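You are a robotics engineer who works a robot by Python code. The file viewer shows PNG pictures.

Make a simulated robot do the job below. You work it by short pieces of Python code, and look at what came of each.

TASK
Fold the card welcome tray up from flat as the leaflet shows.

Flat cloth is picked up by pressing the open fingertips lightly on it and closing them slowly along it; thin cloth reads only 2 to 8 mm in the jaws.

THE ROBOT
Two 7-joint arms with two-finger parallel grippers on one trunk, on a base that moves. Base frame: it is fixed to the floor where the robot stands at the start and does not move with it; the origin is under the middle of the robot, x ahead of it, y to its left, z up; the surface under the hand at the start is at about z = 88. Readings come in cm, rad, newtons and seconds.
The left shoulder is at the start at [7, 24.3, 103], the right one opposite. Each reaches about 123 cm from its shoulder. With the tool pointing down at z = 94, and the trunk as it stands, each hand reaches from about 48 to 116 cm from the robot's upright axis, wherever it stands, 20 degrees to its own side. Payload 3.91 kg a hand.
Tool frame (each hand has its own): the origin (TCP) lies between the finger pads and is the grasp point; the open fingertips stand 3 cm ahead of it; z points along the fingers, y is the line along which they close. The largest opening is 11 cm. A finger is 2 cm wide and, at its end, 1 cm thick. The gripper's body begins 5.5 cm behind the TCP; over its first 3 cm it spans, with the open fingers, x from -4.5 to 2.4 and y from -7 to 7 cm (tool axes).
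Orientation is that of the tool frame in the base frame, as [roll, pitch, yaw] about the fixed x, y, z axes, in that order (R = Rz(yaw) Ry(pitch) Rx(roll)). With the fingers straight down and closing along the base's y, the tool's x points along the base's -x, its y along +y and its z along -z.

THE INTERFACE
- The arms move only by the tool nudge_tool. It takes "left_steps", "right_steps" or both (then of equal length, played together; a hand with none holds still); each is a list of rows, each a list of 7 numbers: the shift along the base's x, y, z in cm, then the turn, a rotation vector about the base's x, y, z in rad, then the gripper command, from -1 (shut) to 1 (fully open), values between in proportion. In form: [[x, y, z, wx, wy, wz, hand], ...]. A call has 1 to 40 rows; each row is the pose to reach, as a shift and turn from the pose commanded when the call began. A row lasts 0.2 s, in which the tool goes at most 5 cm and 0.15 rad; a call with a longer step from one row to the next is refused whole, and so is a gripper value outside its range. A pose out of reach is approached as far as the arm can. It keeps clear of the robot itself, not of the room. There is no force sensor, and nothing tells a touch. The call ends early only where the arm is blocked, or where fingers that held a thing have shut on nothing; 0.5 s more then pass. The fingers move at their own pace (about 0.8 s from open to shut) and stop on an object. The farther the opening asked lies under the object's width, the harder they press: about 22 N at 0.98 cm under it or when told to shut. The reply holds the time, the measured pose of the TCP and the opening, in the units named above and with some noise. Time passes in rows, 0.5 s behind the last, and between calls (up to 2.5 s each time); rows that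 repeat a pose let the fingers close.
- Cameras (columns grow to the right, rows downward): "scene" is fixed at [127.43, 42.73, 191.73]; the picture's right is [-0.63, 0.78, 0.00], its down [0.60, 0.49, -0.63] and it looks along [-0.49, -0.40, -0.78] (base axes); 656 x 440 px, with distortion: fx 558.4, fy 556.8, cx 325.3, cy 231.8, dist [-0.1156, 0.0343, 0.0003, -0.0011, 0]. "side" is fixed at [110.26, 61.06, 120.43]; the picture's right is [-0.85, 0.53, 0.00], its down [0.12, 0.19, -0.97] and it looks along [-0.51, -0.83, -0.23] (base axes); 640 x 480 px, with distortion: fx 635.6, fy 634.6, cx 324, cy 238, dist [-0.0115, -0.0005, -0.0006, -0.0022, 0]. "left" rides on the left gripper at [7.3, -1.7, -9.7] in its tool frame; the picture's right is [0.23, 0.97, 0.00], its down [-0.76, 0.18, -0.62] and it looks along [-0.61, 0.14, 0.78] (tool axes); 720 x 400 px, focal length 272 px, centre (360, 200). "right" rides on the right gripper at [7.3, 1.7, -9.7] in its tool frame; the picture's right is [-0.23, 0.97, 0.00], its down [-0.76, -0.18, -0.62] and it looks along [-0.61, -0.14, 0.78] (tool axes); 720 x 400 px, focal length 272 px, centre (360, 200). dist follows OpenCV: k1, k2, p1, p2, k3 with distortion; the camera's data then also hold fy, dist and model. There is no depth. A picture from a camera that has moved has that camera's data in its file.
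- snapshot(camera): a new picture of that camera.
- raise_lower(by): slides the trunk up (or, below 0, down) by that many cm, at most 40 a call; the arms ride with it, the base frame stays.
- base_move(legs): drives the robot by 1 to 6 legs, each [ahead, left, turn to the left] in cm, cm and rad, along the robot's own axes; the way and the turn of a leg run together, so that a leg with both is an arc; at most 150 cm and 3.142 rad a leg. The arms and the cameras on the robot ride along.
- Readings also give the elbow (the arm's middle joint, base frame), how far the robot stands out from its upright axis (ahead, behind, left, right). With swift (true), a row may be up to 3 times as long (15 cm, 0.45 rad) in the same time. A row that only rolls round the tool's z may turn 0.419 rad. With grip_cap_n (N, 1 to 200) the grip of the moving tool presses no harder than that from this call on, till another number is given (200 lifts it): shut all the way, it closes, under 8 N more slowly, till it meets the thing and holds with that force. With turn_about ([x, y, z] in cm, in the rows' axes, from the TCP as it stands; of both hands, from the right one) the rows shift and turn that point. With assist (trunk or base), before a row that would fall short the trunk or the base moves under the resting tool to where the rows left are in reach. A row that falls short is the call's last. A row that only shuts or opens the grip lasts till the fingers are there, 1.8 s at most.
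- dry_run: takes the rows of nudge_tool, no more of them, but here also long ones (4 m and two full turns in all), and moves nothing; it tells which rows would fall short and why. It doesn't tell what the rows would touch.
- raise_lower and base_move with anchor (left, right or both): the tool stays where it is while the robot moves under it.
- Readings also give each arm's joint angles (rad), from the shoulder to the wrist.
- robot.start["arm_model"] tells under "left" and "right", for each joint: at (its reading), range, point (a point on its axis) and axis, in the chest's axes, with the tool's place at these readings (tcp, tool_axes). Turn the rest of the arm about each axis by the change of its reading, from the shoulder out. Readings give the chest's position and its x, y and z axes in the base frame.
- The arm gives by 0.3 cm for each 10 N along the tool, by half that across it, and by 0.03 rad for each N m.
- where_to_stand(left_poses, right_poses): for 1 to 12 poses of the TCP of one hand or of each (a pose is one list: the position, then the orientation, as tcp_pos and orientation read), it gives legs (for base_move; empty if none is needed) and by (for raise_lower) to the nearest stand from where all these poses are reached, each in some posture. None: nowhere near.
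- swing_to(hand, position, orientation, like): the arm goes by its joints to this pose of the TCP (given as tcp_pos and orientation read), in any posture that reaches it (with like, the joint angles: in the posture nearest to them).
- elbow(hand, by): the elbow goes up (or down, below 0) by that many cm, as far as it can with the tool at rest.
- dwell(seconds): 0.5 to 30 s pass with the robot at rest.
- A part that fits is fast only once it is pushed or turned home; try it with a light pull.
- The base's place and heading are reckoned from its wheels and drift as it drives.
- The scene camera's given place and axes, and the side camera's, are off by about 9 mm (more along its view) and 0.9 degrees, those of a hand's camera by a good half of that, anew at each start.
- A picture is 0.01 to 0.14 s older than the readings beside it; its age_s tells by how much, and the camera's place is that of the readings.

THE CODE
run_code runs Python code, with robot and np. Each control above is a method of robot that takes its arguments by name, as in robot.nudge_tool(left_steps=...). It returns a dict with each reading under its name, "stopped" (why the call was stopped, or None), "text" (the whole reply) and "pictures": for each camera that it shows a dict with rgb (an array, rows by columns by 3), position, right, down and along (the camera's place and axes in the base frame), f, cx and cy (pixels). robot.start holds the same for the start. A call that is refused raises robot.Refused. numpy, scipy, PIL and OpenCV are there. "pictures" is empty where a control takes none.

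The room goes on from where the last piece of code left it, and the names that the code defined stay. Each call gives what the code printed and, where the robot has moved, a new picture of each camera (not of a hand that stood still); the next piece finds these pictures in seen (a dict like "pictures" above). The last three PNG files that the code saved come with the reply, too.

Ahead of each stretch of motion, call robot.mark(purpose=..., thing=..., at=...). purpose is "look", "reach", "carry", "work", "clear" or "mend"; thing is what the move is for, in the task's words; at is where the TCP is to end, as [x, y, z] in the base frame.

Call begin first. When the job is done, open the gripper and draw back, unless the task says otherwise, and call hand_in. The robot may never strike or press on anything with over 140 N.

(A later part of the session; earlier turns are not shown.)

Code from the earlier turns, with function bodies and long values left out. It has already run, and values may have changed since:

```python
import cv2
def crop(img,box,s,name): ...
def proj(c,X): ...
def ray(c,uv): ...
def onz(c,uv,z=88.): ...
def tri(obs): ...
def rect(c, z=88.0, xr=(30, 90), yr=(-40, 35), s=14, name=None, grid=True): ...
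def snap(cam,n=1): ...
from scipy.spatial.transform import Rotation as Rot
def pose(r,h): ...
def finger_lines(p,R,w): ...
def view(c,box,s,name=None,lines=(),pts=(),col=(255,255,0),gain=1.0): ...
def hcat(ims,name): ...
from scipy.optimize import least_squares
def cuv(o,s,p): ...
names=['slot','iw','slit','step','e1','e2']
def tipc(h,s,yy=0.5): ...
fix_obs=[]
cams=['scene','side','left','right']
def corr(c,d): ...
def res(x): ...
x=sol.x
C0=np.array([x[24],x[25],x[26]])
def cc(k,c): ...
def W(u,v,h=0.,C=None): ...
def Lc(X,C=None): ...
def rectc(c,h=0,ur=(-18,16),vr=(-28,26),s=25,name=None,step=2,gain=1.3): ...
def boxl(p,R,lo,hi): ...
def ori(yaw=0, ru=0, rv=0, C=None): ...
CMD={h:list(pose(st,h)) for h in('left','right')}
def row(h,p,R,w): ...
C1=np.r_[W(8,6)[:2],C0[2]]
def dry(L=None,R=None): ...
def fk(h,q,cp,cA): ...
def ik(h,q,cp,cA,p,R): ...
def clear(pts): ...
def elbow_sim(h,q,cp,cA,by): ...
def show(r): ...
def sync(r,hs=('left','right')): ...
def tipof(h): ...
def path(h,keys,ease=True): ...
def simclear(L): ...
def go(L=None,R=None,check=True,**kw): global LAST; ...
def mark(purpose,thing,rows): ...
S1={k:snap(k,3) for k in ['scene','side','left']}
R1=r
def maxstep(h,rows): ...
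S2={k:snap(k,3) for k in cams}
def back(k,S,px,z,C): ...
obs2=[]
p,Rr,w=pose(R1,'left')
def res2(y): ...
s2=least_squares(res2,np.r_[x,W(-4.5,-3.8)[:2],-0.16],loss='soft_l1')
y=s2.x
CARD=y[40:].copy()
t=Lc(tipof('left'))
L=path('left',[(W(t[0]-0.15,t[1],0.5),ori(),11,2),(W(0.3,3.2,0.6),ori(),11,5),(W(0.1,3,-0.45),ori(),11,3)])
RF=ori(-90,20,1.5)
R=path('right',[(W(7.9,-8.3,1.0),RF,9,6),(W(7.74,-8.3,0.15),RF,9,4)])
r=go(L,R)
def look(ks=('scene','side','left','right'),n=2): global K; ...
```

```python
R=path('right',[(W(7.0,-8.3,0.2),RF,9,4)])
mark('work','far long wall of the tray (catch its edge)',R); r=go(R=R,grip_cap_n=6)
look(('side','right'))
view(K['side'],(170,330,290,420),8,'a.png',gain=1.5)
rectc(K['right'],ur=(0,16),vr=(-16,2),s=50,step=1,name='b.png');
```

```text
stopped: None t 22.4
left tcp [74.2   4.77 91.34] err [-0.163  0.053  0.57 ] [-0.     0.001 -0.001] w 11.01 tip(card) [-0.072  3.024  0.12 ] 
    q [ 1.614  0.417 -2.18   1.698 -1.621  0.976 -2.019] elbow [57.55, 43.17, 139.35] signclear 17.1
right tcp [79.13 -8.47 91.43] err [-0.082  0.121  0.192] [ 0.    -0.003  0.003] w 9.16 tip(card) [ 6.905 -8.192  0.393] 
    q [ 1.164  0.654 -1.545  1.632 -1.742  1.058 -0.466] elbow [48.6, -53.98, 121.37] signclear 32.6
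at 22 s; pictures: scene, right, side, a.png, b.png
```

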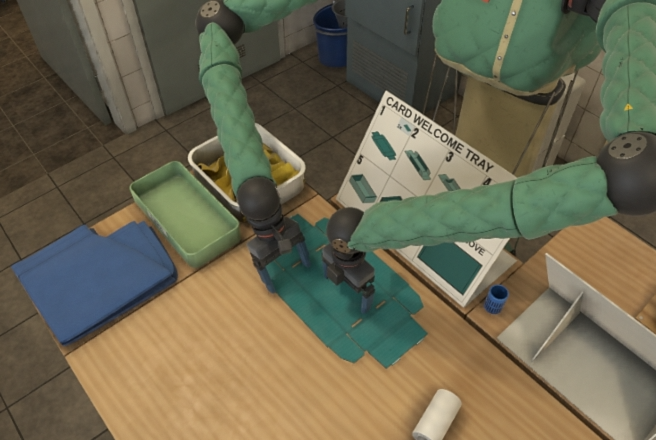

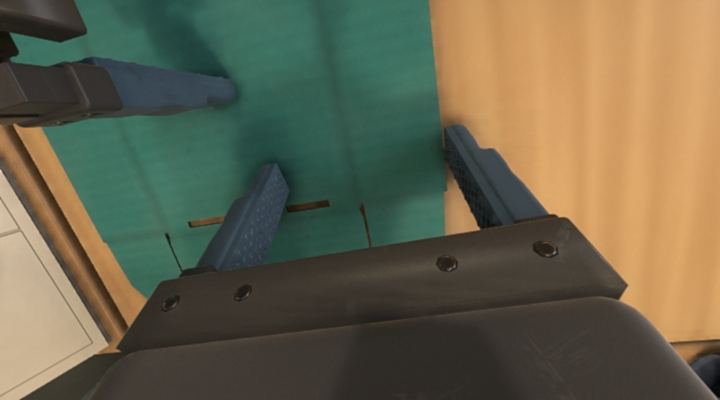

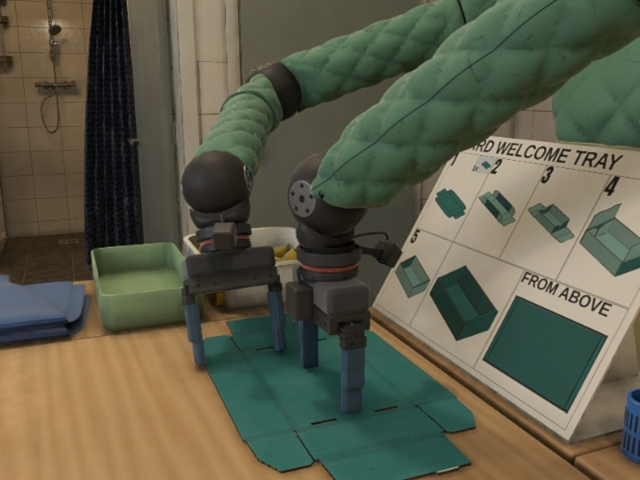

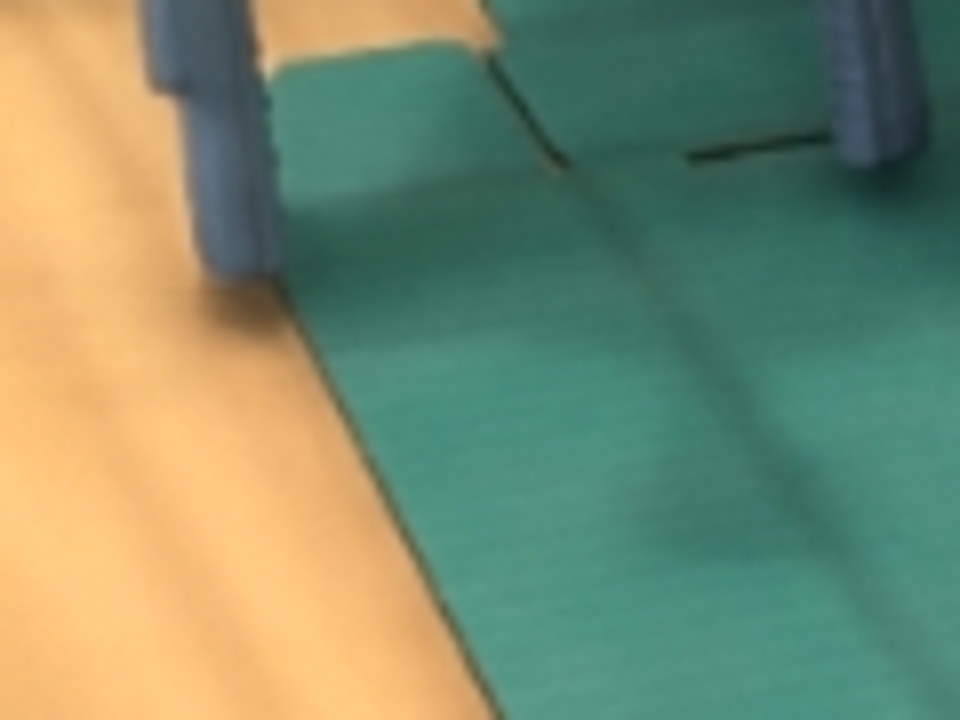

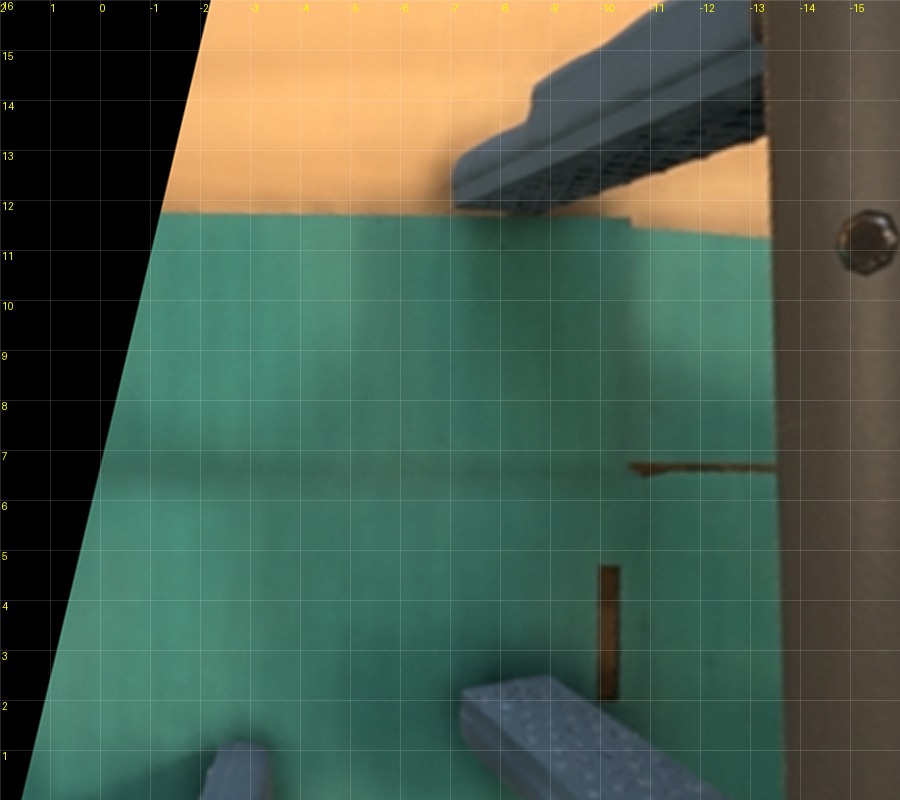

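```python
def arc(u0,h0,sgn,spec,v,Rm,w):
    return [(W(u0+sgn*rr*np.cos(np.radians(a)),v,h0+rr*np.sin(np.radians(a))),Rm,w,n) for a,rr,n in spec]
R=path('right',arc(7.0-5.22,0.25,1,[(6,5.12,3),(15,5.0,3),(28,4.75,3),(45,4.1,3)],-8.3,RF,9))
mark('work','far long wall of the tray (fold up)',R); r=go(R=R)
```

```text
stopped: None t 25.2
left tcp [74.29  4.78 91.27] err [-0.073  0.063  0.5  ] [-0.     0.001  0.001] w 11.02 tip(card) [0.015 3.049 0.05 ] 
    q [ 1.614  0.417 -2.18   1.698 -1.621  0.976 -2.019] elbow [57.75, 43.48, 138.97] signclear 17.1
right tcp [76.87 -8.15 94.45] err [-0.053  0.058  0.263] [ 0.001 -0.003  0.003] w 9.1 tip(card) [ 4.621 -8.249  3.413] 
    q [ 1.196  0.684 -1.553  1.721 -1.745  1.077 -0.401] elbow [48.37, -55.56, 122.52] signclear 31.5
at 25 s; pictures: scene, right, side
```

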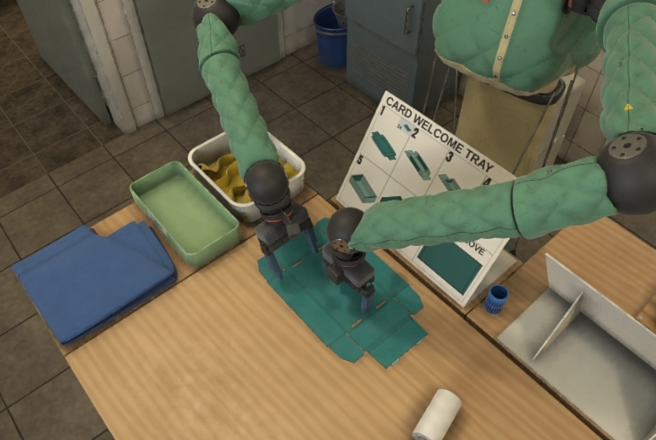

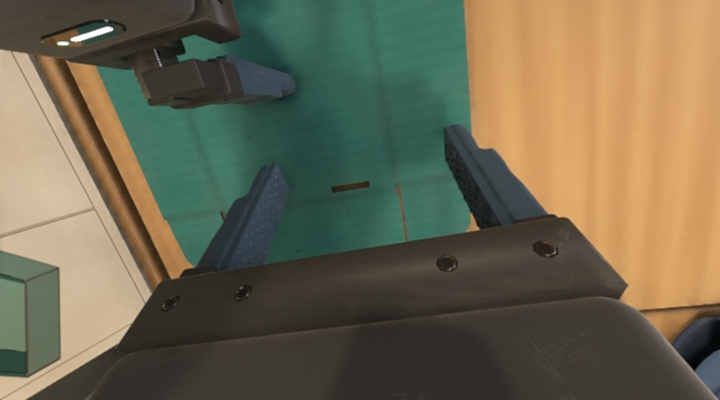

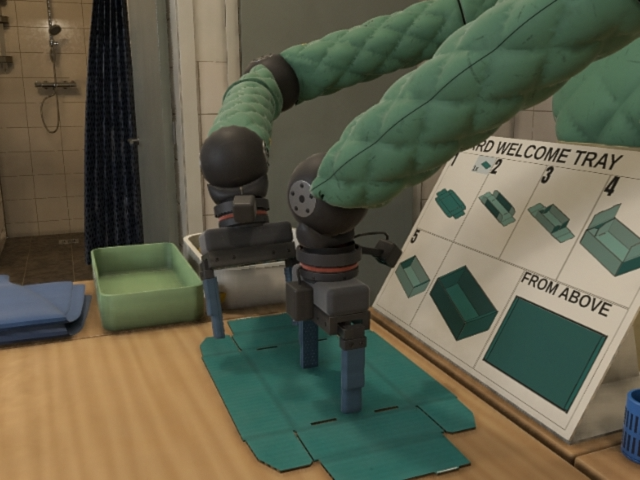

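```python
Kp=K
look(n=4)
hcat([view(Kp['side'],(185,320,335,480),5,gain=1.5),view(K['side'],(185,320,335,480),5,gain=1.5)],'a.png')
hcat([rectc(K['right'],ur=(0,16),vr=(-16,2),s=50,step=1),rectc(K['left'],ur=(-8,8),vr=(6,24),s=50,step=1)],'b.png')
hcat([view(K['right'],(430,110,510,190),10,gain=2.0),view(K['right'],(230,150,310,230),10,gain=2.0)],'c.png');
```

```text
at 25 s; pictures: a.png, b.png, c.png
```

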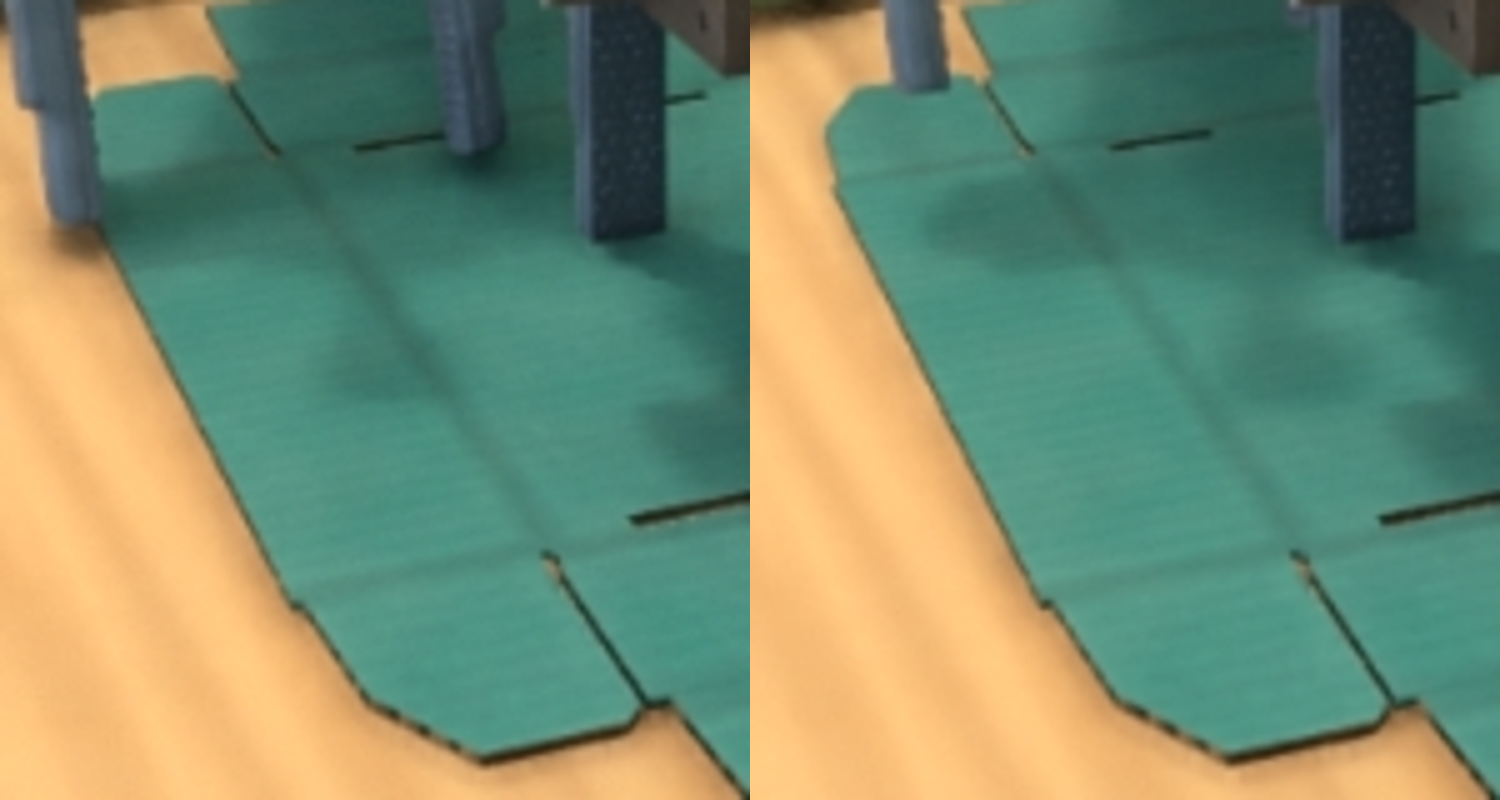

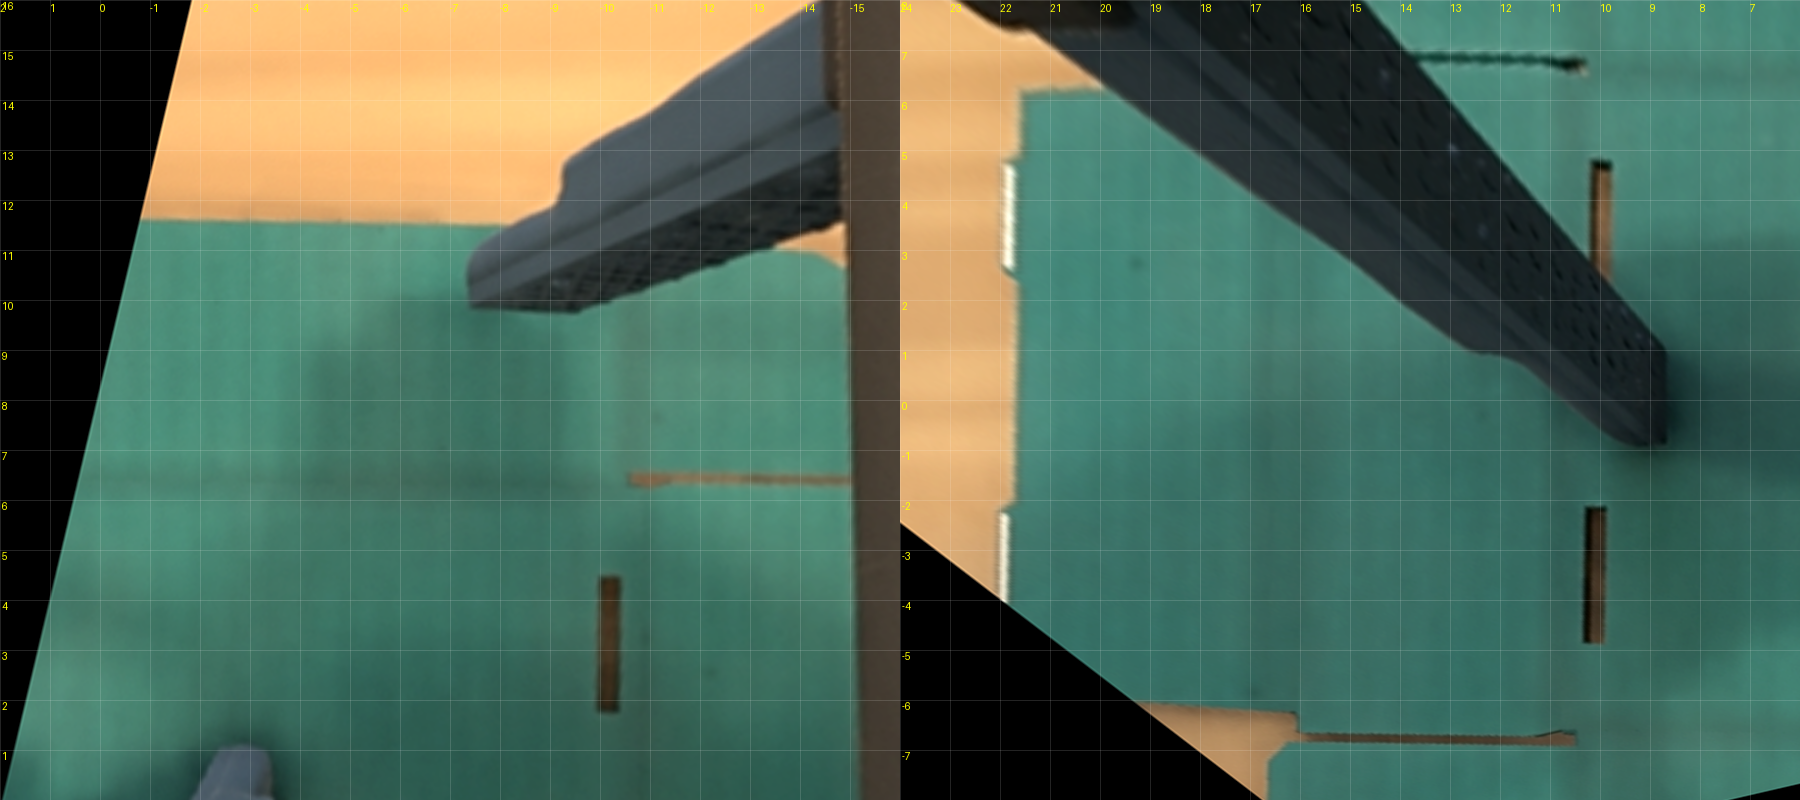

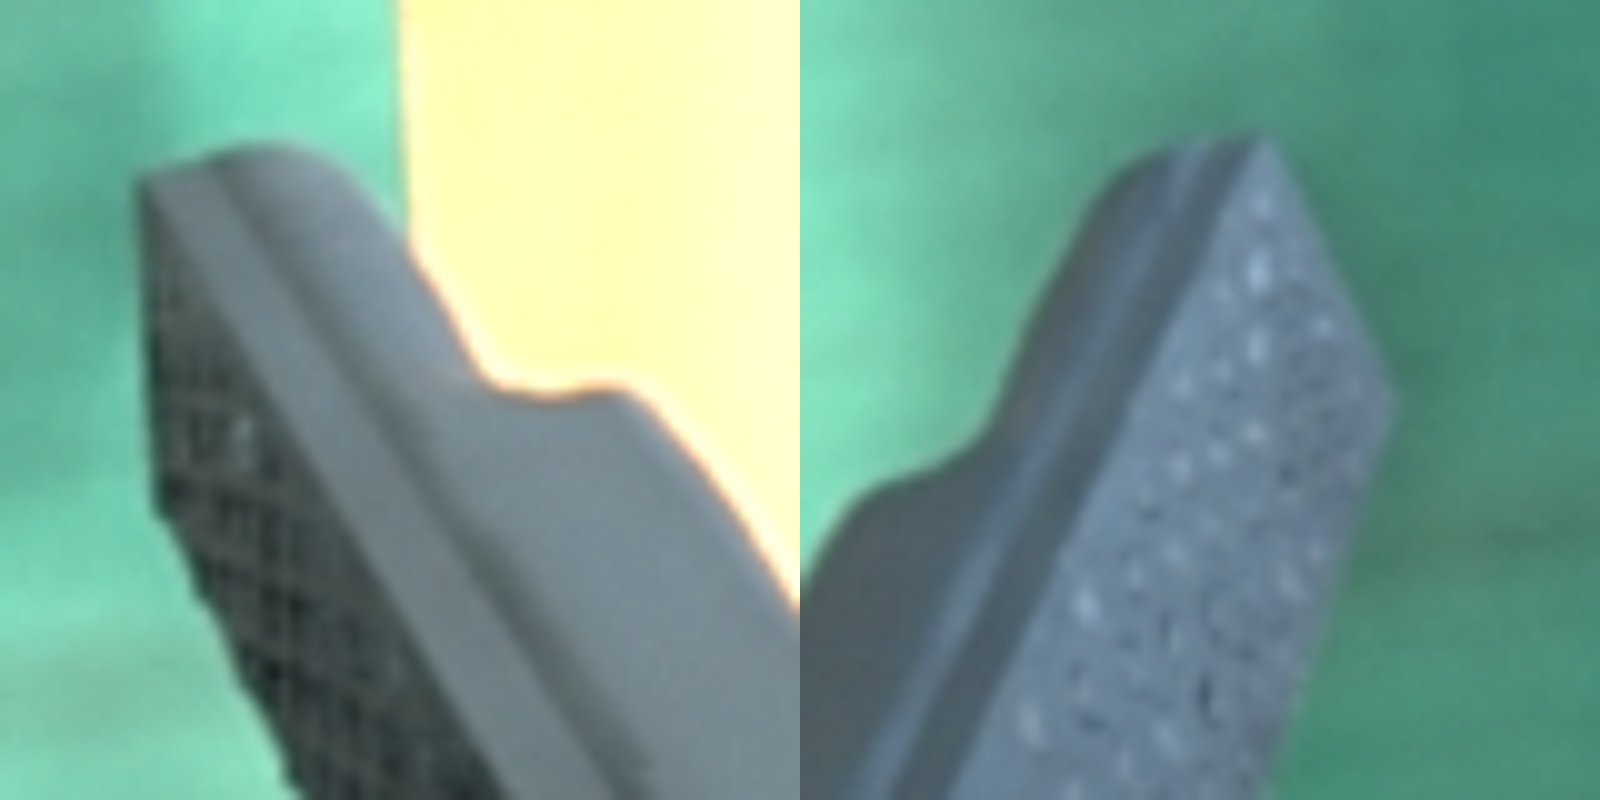

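```python
def shift(du,dv,dy):
    global CARD
    CARD=np.r_[W(du,dv)[:2],CARD[2]+dy]
shift(-0.18,-0.05,-0.018)
L=path('left',[(tipof('left')+[0,0,-0.35],CMD['left'][1],11,5)])
RV=ori(-90,0,1.7)
R=path('right',[(W(8.9,-7.5,1.0),RV,7,7),(W(8.95,-7.5,-0.35),RV,7,3)])
mark('mend','far long wall of the tray (set the pad at its edge again)',R); r=go(L,R)
look(('side','right'))
hcat([view(K['side'],(170,330,290,420),8,gain=1.5),rectc(K['right'],ur=(0,16),vr=(-16,2),s=50,step=1)],'a.png');
```

```text
stopped: None t 27.5
left tcp [74.29  4.78 91.26] err [-0.073  0.063  0.84 ] [-0.001 -0.001  0.001] w 11.02 tip(card) [0.145 3.102 0.04 ] 
    q [ 1.613  0.415 -2.178  1.696 -1.623  0.976 -2.018] elbow [57.57, 43.37, 138.83] signclear 17.3
right tcp [81.15 -7.08 91.27] err [0.05  0.19  0.401] [0.004 0.004 0.001] w 6.98 tip(card) [ 8.949 -7.295  0.052] 
    q [ 1.271  0.508 -1.663  1.518 -1.803  1.328 -0.339] elbow [53.76, -47.34, 124.12] signclear 31.1
at 27 s; pictures: scene, right, side, a.png
```

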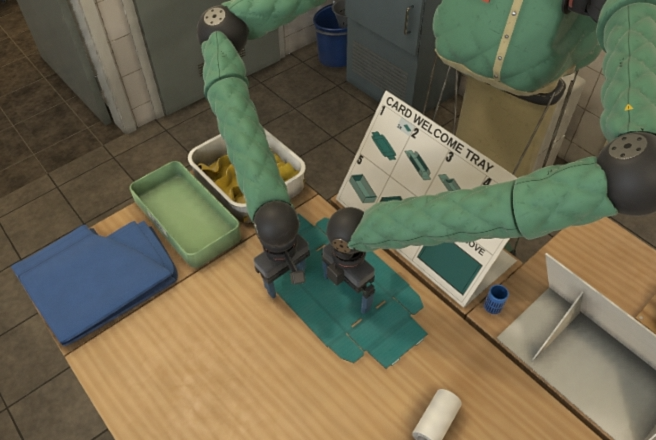

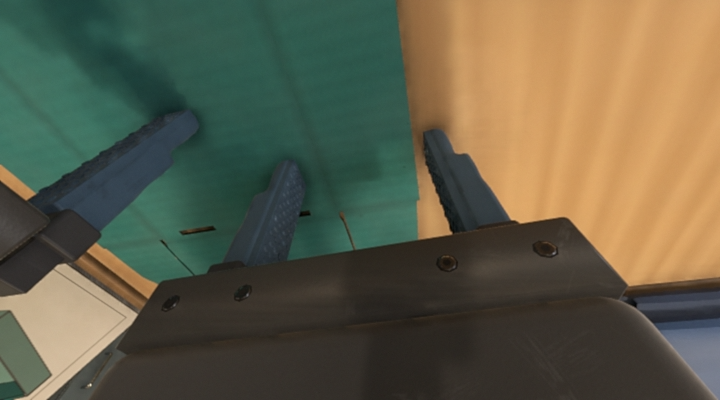

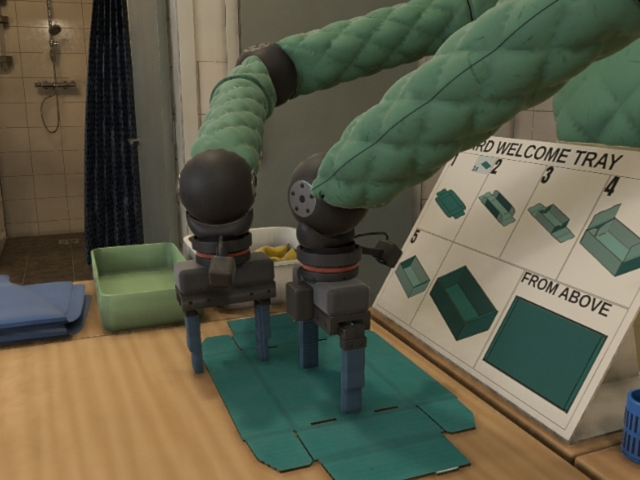

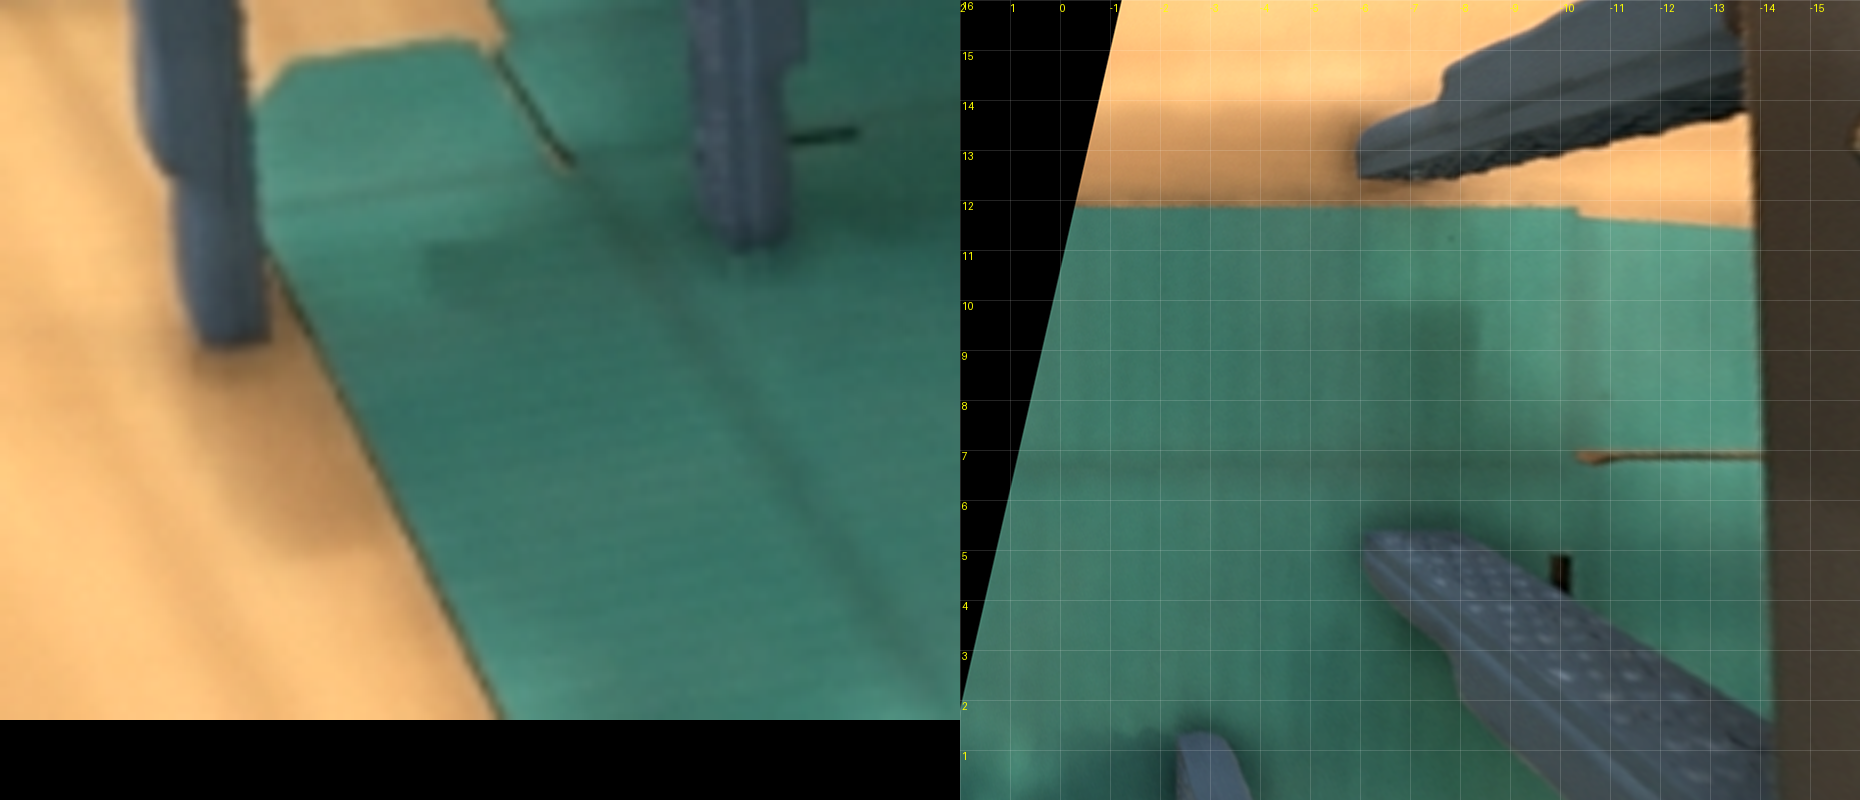

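```python
R=path('right',[(W(u,-7.5,h),RV,7,n) for u,h,n in [(8.05,-0.3,4),(7.8,0.3,1),(7.45,1.1,1),(6.9,2.0,1),(6.0,2.9,2)]],ease=False)
mark('work','far long wall of the tray (fold up)',R); r=go(R=R)
```

```text
stopped: None t 29.5
left tcp [74.24  4.79 91.26] err [-0.123  0.073  0.84 ] [-0.001 -0.002 -0.004] w 10.99 tip(card) [0.097 3.102 0.04 ] 
    q [ 1.613  0.417 -2.178  1.696 -1.621  0.976 -2.025] elbow [57.57, 43.37, 138.83] signclear 17.2
right tcp [78.25 -6.57 94.37] err [0.05  0.161 0.251] [-0.001 -0.002  0.002] w 7.0 tip(card) [ 6.026 -7.336  3.151] 
    q [ 1.293  0.541 -1.656  1.627 -1.806  1.363 -0.267] elbow [53.42, -48.91, 125.47] signclear 31.1
at 30 s; pictures: scene, right, side
```

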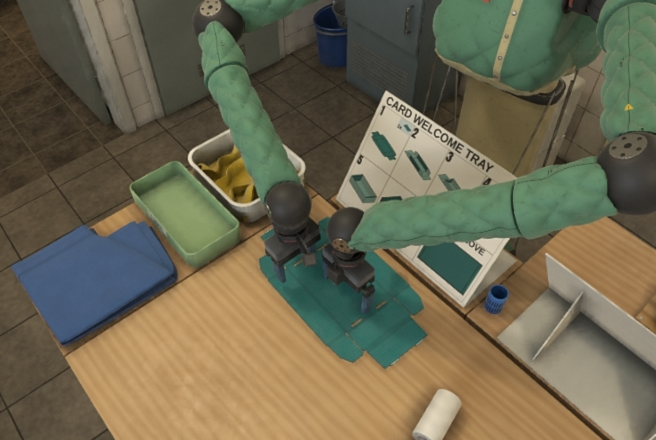

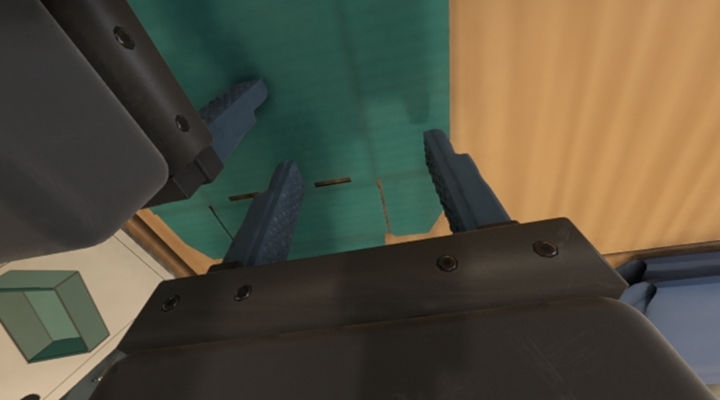

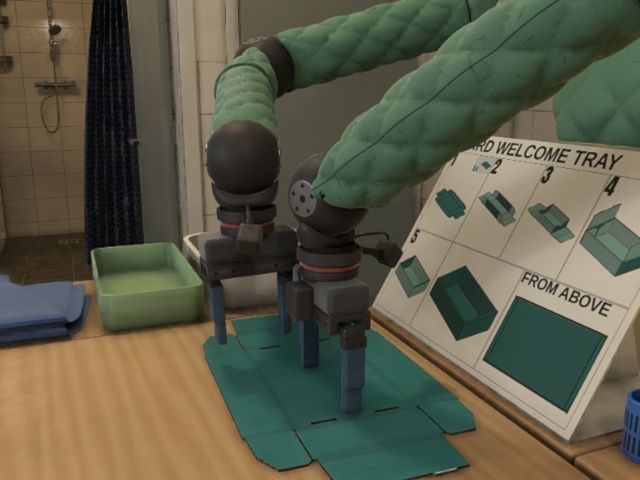

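```python
Kp=K
look(n=4)
hcat([view(Kp['side'],(185,320,335,480),5,gain=1.5),view(K['side'],(185,320,335,480),5,gain=1.5)],'a.png')
hcat([rectc(K['right'],ur=(0,16),vr=(-16,2),s=50,step=1),rectc(K['left'],ur=(-8,8),vr=(6,24),s=50,step=1)],'b.png')
rectc(K['side'],name='c.png');
```

```text
at 30 s; pictures: a.png, b.png, c.png
```

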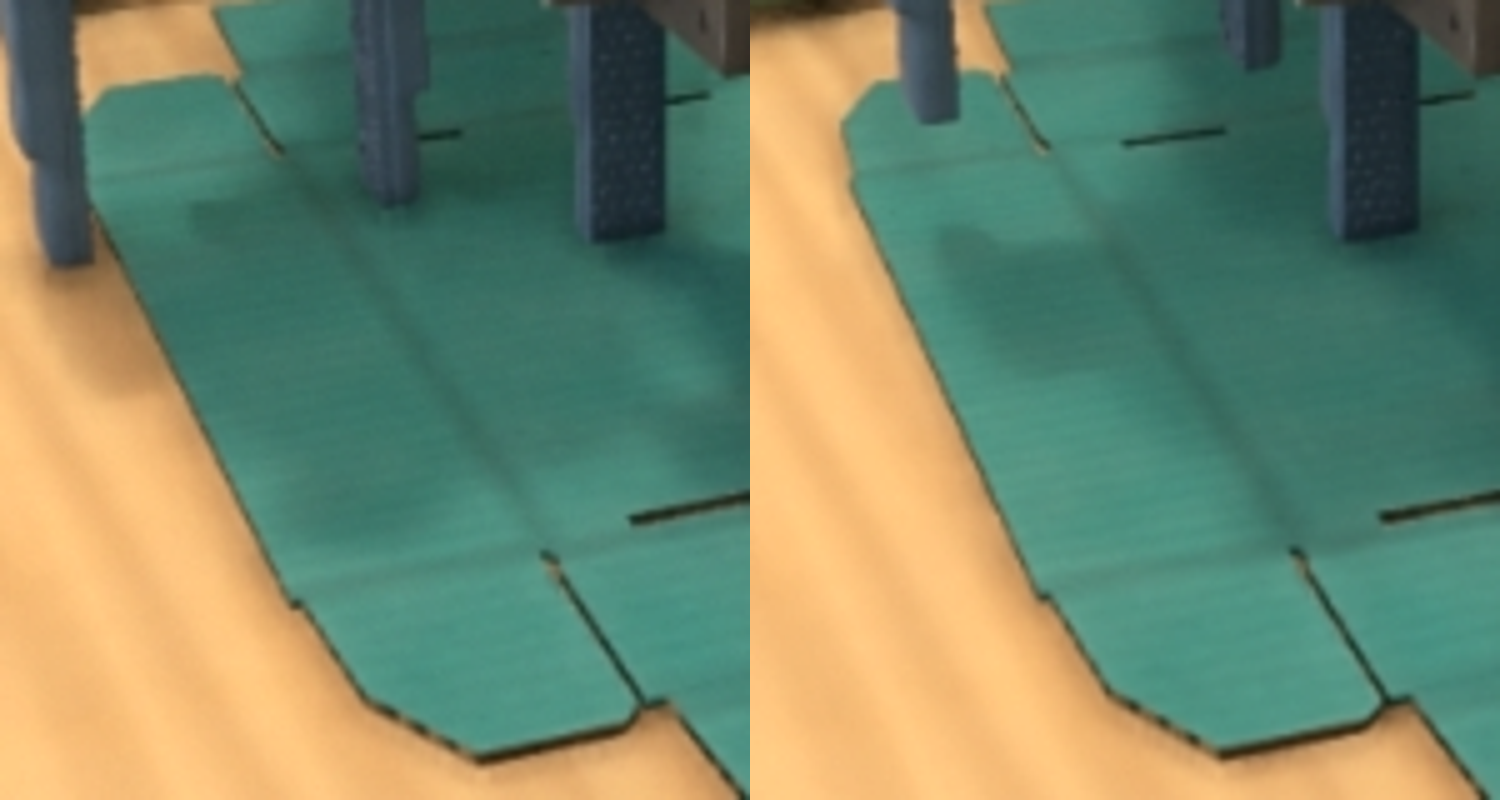

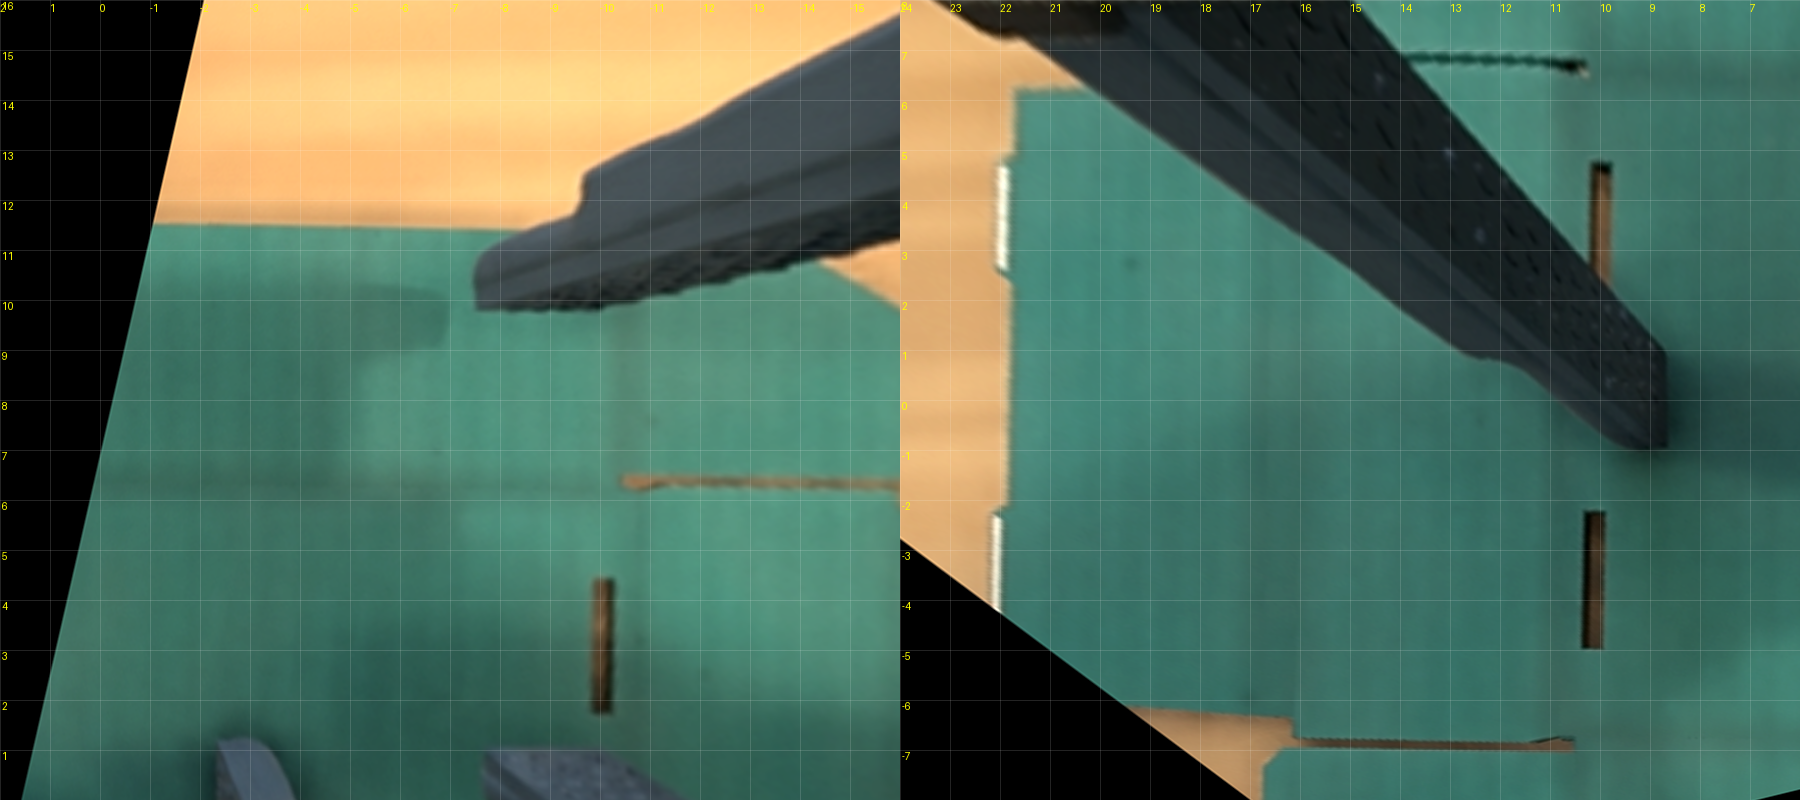

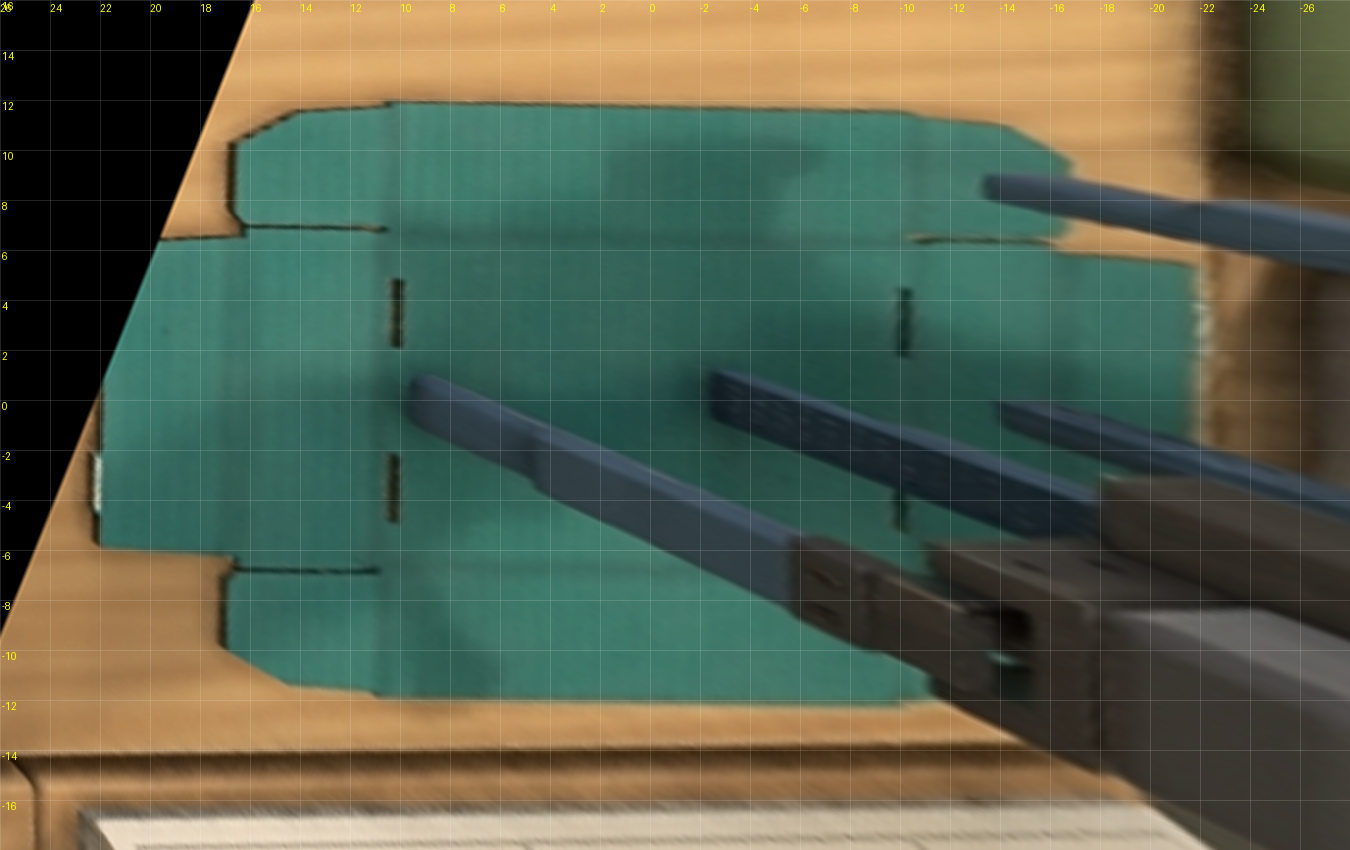

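```python
shift(-0.24,0.02,-0.02)
RV=ori(-90,0,0.7)
R=path('right',[(W(7.05,-7.7,0.9),RV,10.3,5),(W(7.1,-7.7,-0.6),RV,10.3,3)])
mark('mend','far long wall of the tray (set the pad at its edge again)',R); r=go(R=R,grip_cap_n=200)
Ka=look(('side','right','left'),3)
R=path('right',[(W(6.3,-7.7,-0.5),RV,10.3,4)])
mark('work','far long wall of the tray (catch its edge)',R); r=go(R=R)
Kb=look(('side','right','left'),3)
hcat([view(k['right'],(410,110,480,190),10,gain=1.5) for k in (Ka,Kb)],'a.png')
hcat([view(k['side'],(180,335,250,395),10,gain=1.5) for k in (Ka,Kb)],'b.png')
def flow(a,b,box):
    A=cv2.cvtColor(a['rgb'],cv2.COLOR_RGB2GRAY);B=cv2.cvtColor(b['rgb'],cv2.COLOR_RGB2GRAY)
    p=np.array([[box[:2]]],np.float32); q,_,_=cv2.calcOpticalFlowPyrLK(A,B,p,None,winSize=(box[2],box[2]),maxLevel=1); return (q-p)[0,0]
for n,b in dict(earLF=(279,470,13),slotLF=(323,421,25),slotLN=(386,409,25),earRF=(208,339,9),rf=(199,373,11),lf=(309,366,15)).items(): print(n,flow(Ka['side'],Kb['side'],b))
```

```text
stopped: None t 31.6
left tcp [74.24  4.79 91.26] err [-0.123  0.073  0.84 ] [-0.001 -0.002 -0.004] w 10.99 tip(card) [0.275 3.088 0.04 ] 
    q [ 1.613  0.415 -2.18   1.695 -1.621  0.976 -2.025] elbow [57.57, 43.37, 138.83] signclear 17.3
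right tcp [78.78 -6.86 91.11] err [-0.002  0.306  0.49 ] [ 0.001  0.004 -0.   ] w 10.27 tip(card) [ 7.023 -7.401 -0.11 ] 
    q [ 1.262  0.531 -1.667  1.587 -1.838  1.33  -0.265] elbow [53.42, -48.22, 123.94] signclear 30.9
stopped: None t 32.7
left tcp [74.14  4.77 91.3 ] err [-0.223  0.053  0.88 ] [-0.001  0.    -0.006] w 10.98 tip(card) [0.175 3.048 0.08 ] 
    q [ 1.613  0.417 -2.178  1.698 -1.621  0.976 -2.025] elbow [57.74, 43.47, 138.95] signclear 17.1
right tcp [78.33 -6.9  91.17] err [0.331 0.104 0.45 ] [-0.002 -0.004 -0.003] w 10.4 tip(card) [ 6.617 -7.534 -0.05 ] 
    q [ 1.264  0.536 -1.669  1.606 -1.854  1.328 -0.244] elbow [53.06, -48.95, 124.03] signclear 30.6
earLF [-0.494 -0.424]
slotLF [-0.095 -0.108]
slotLN [0.017 0.134]
earRF [ 3.387 -1.428]
rf [ 3.83  -0.864]
lf [-0.147 -0.101]
at 33 s; pictures: scene, right, side, a.png, b.png
```

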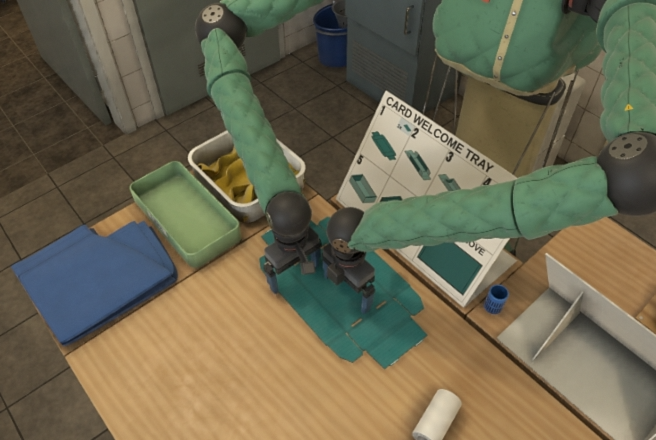

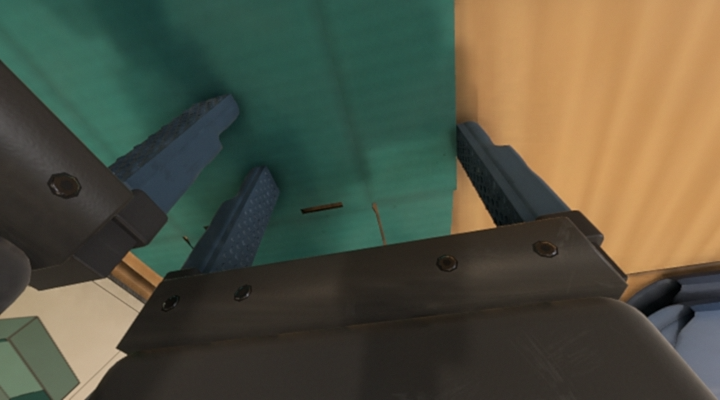

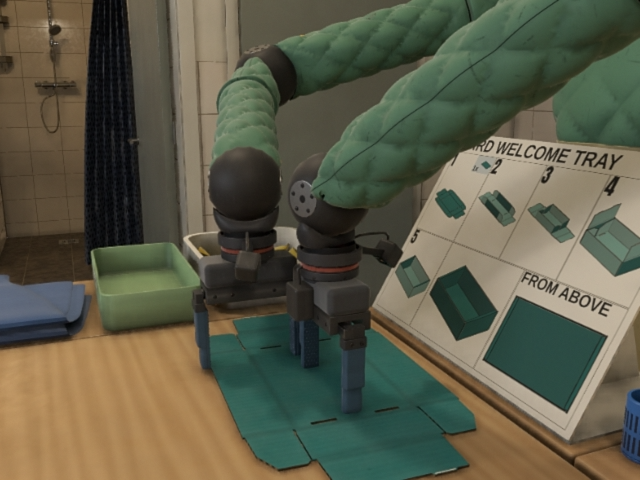

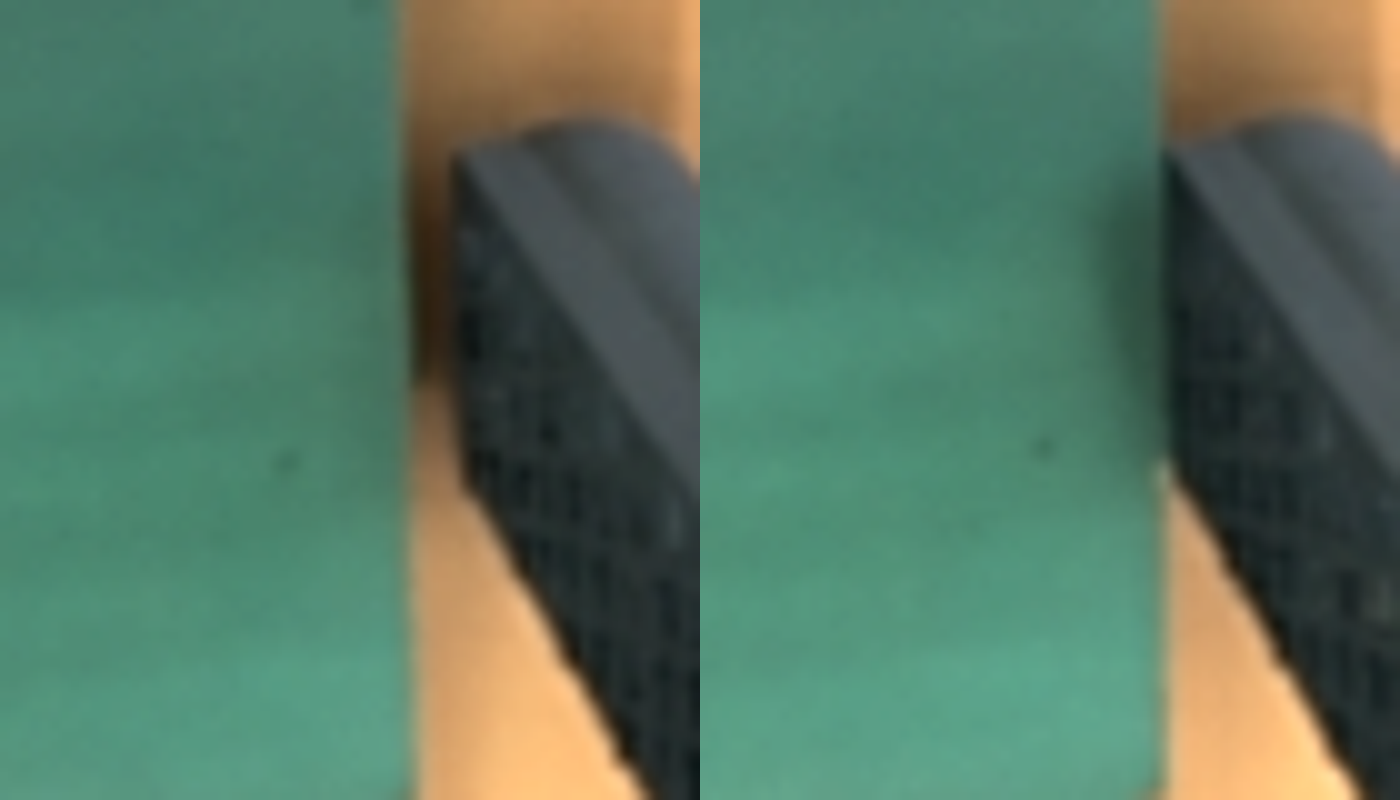

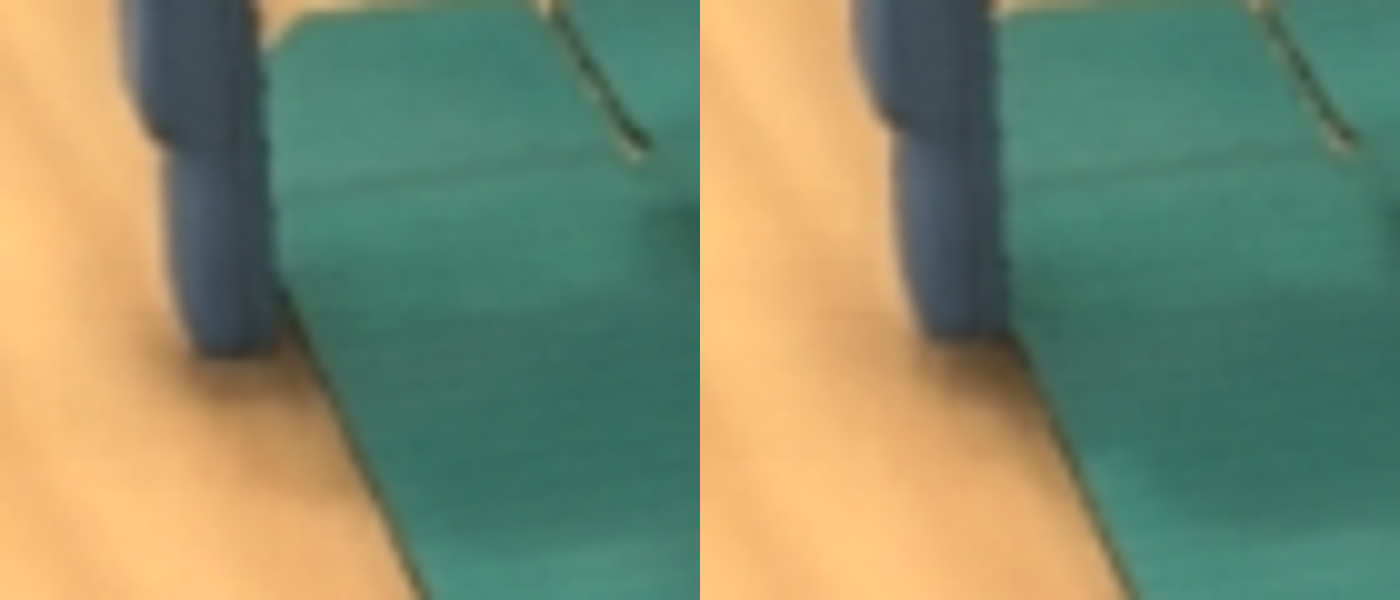

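```python
R=path('right',[(W(6.25,-7.7,0.2),RV,10.3,2)],ease=False)
mark('work','far long wall of the tray (fold up)',R); r=go(R=R)
Kc=look(('side','right','left'),2)
hcat([view(k['right'],(410,110,480,190),10,gain=1.5) for k in (Kb,Kc)],'a.png')
hcat([view(k['side'],(180,335,250,395),10,gain=1.5) for k in (Kb,Kc)],'b.png')
FP=dict(earLF=(279,470,21),slotLF=(323,421,25),slotLN=(386,409,25),rf=(202,369,11),lf=(309,366,15))
for n,b in FP.items(): print(n,flow(Kb['side'],Kc['side'],b))
```

```text
stopped: None t 33.5
left tcp [74.13  4.76 91.3 ] err [-0.233  0.043  0.88 ] [-0.001  0.    -0.008] w 10.98 tip(card) [0.168 3.036 0.08 ] 
    q [ 1.613  0.417 -2.18   1.698 -1.62   0.976 -2.026] elbow [57.74, 43.47, 138.95] signclear 17.1
right tcp [78.02 -6.91 91.61] err [0.07  0.084 0.19 ] [-0.002 -0.009 -0.004] w 10.49 tip(card) [ 6.33  -7.603  0.39 ] 
    q [ 1.267  0.539 -1.669  1.616 -1.857  1.333 -0.237] elbow [53.34, -48.9, 124.14] signclear 30.6
earLF [-2.525 -0.355]
slotLF [ 0.062 -0.123]
slotLN [0.149 0.012]
rf [1.854 0.82 ]
lf [ 0.264 -0.026]
at 33 s; pictures: scene, right, side, a.png, b.png
```

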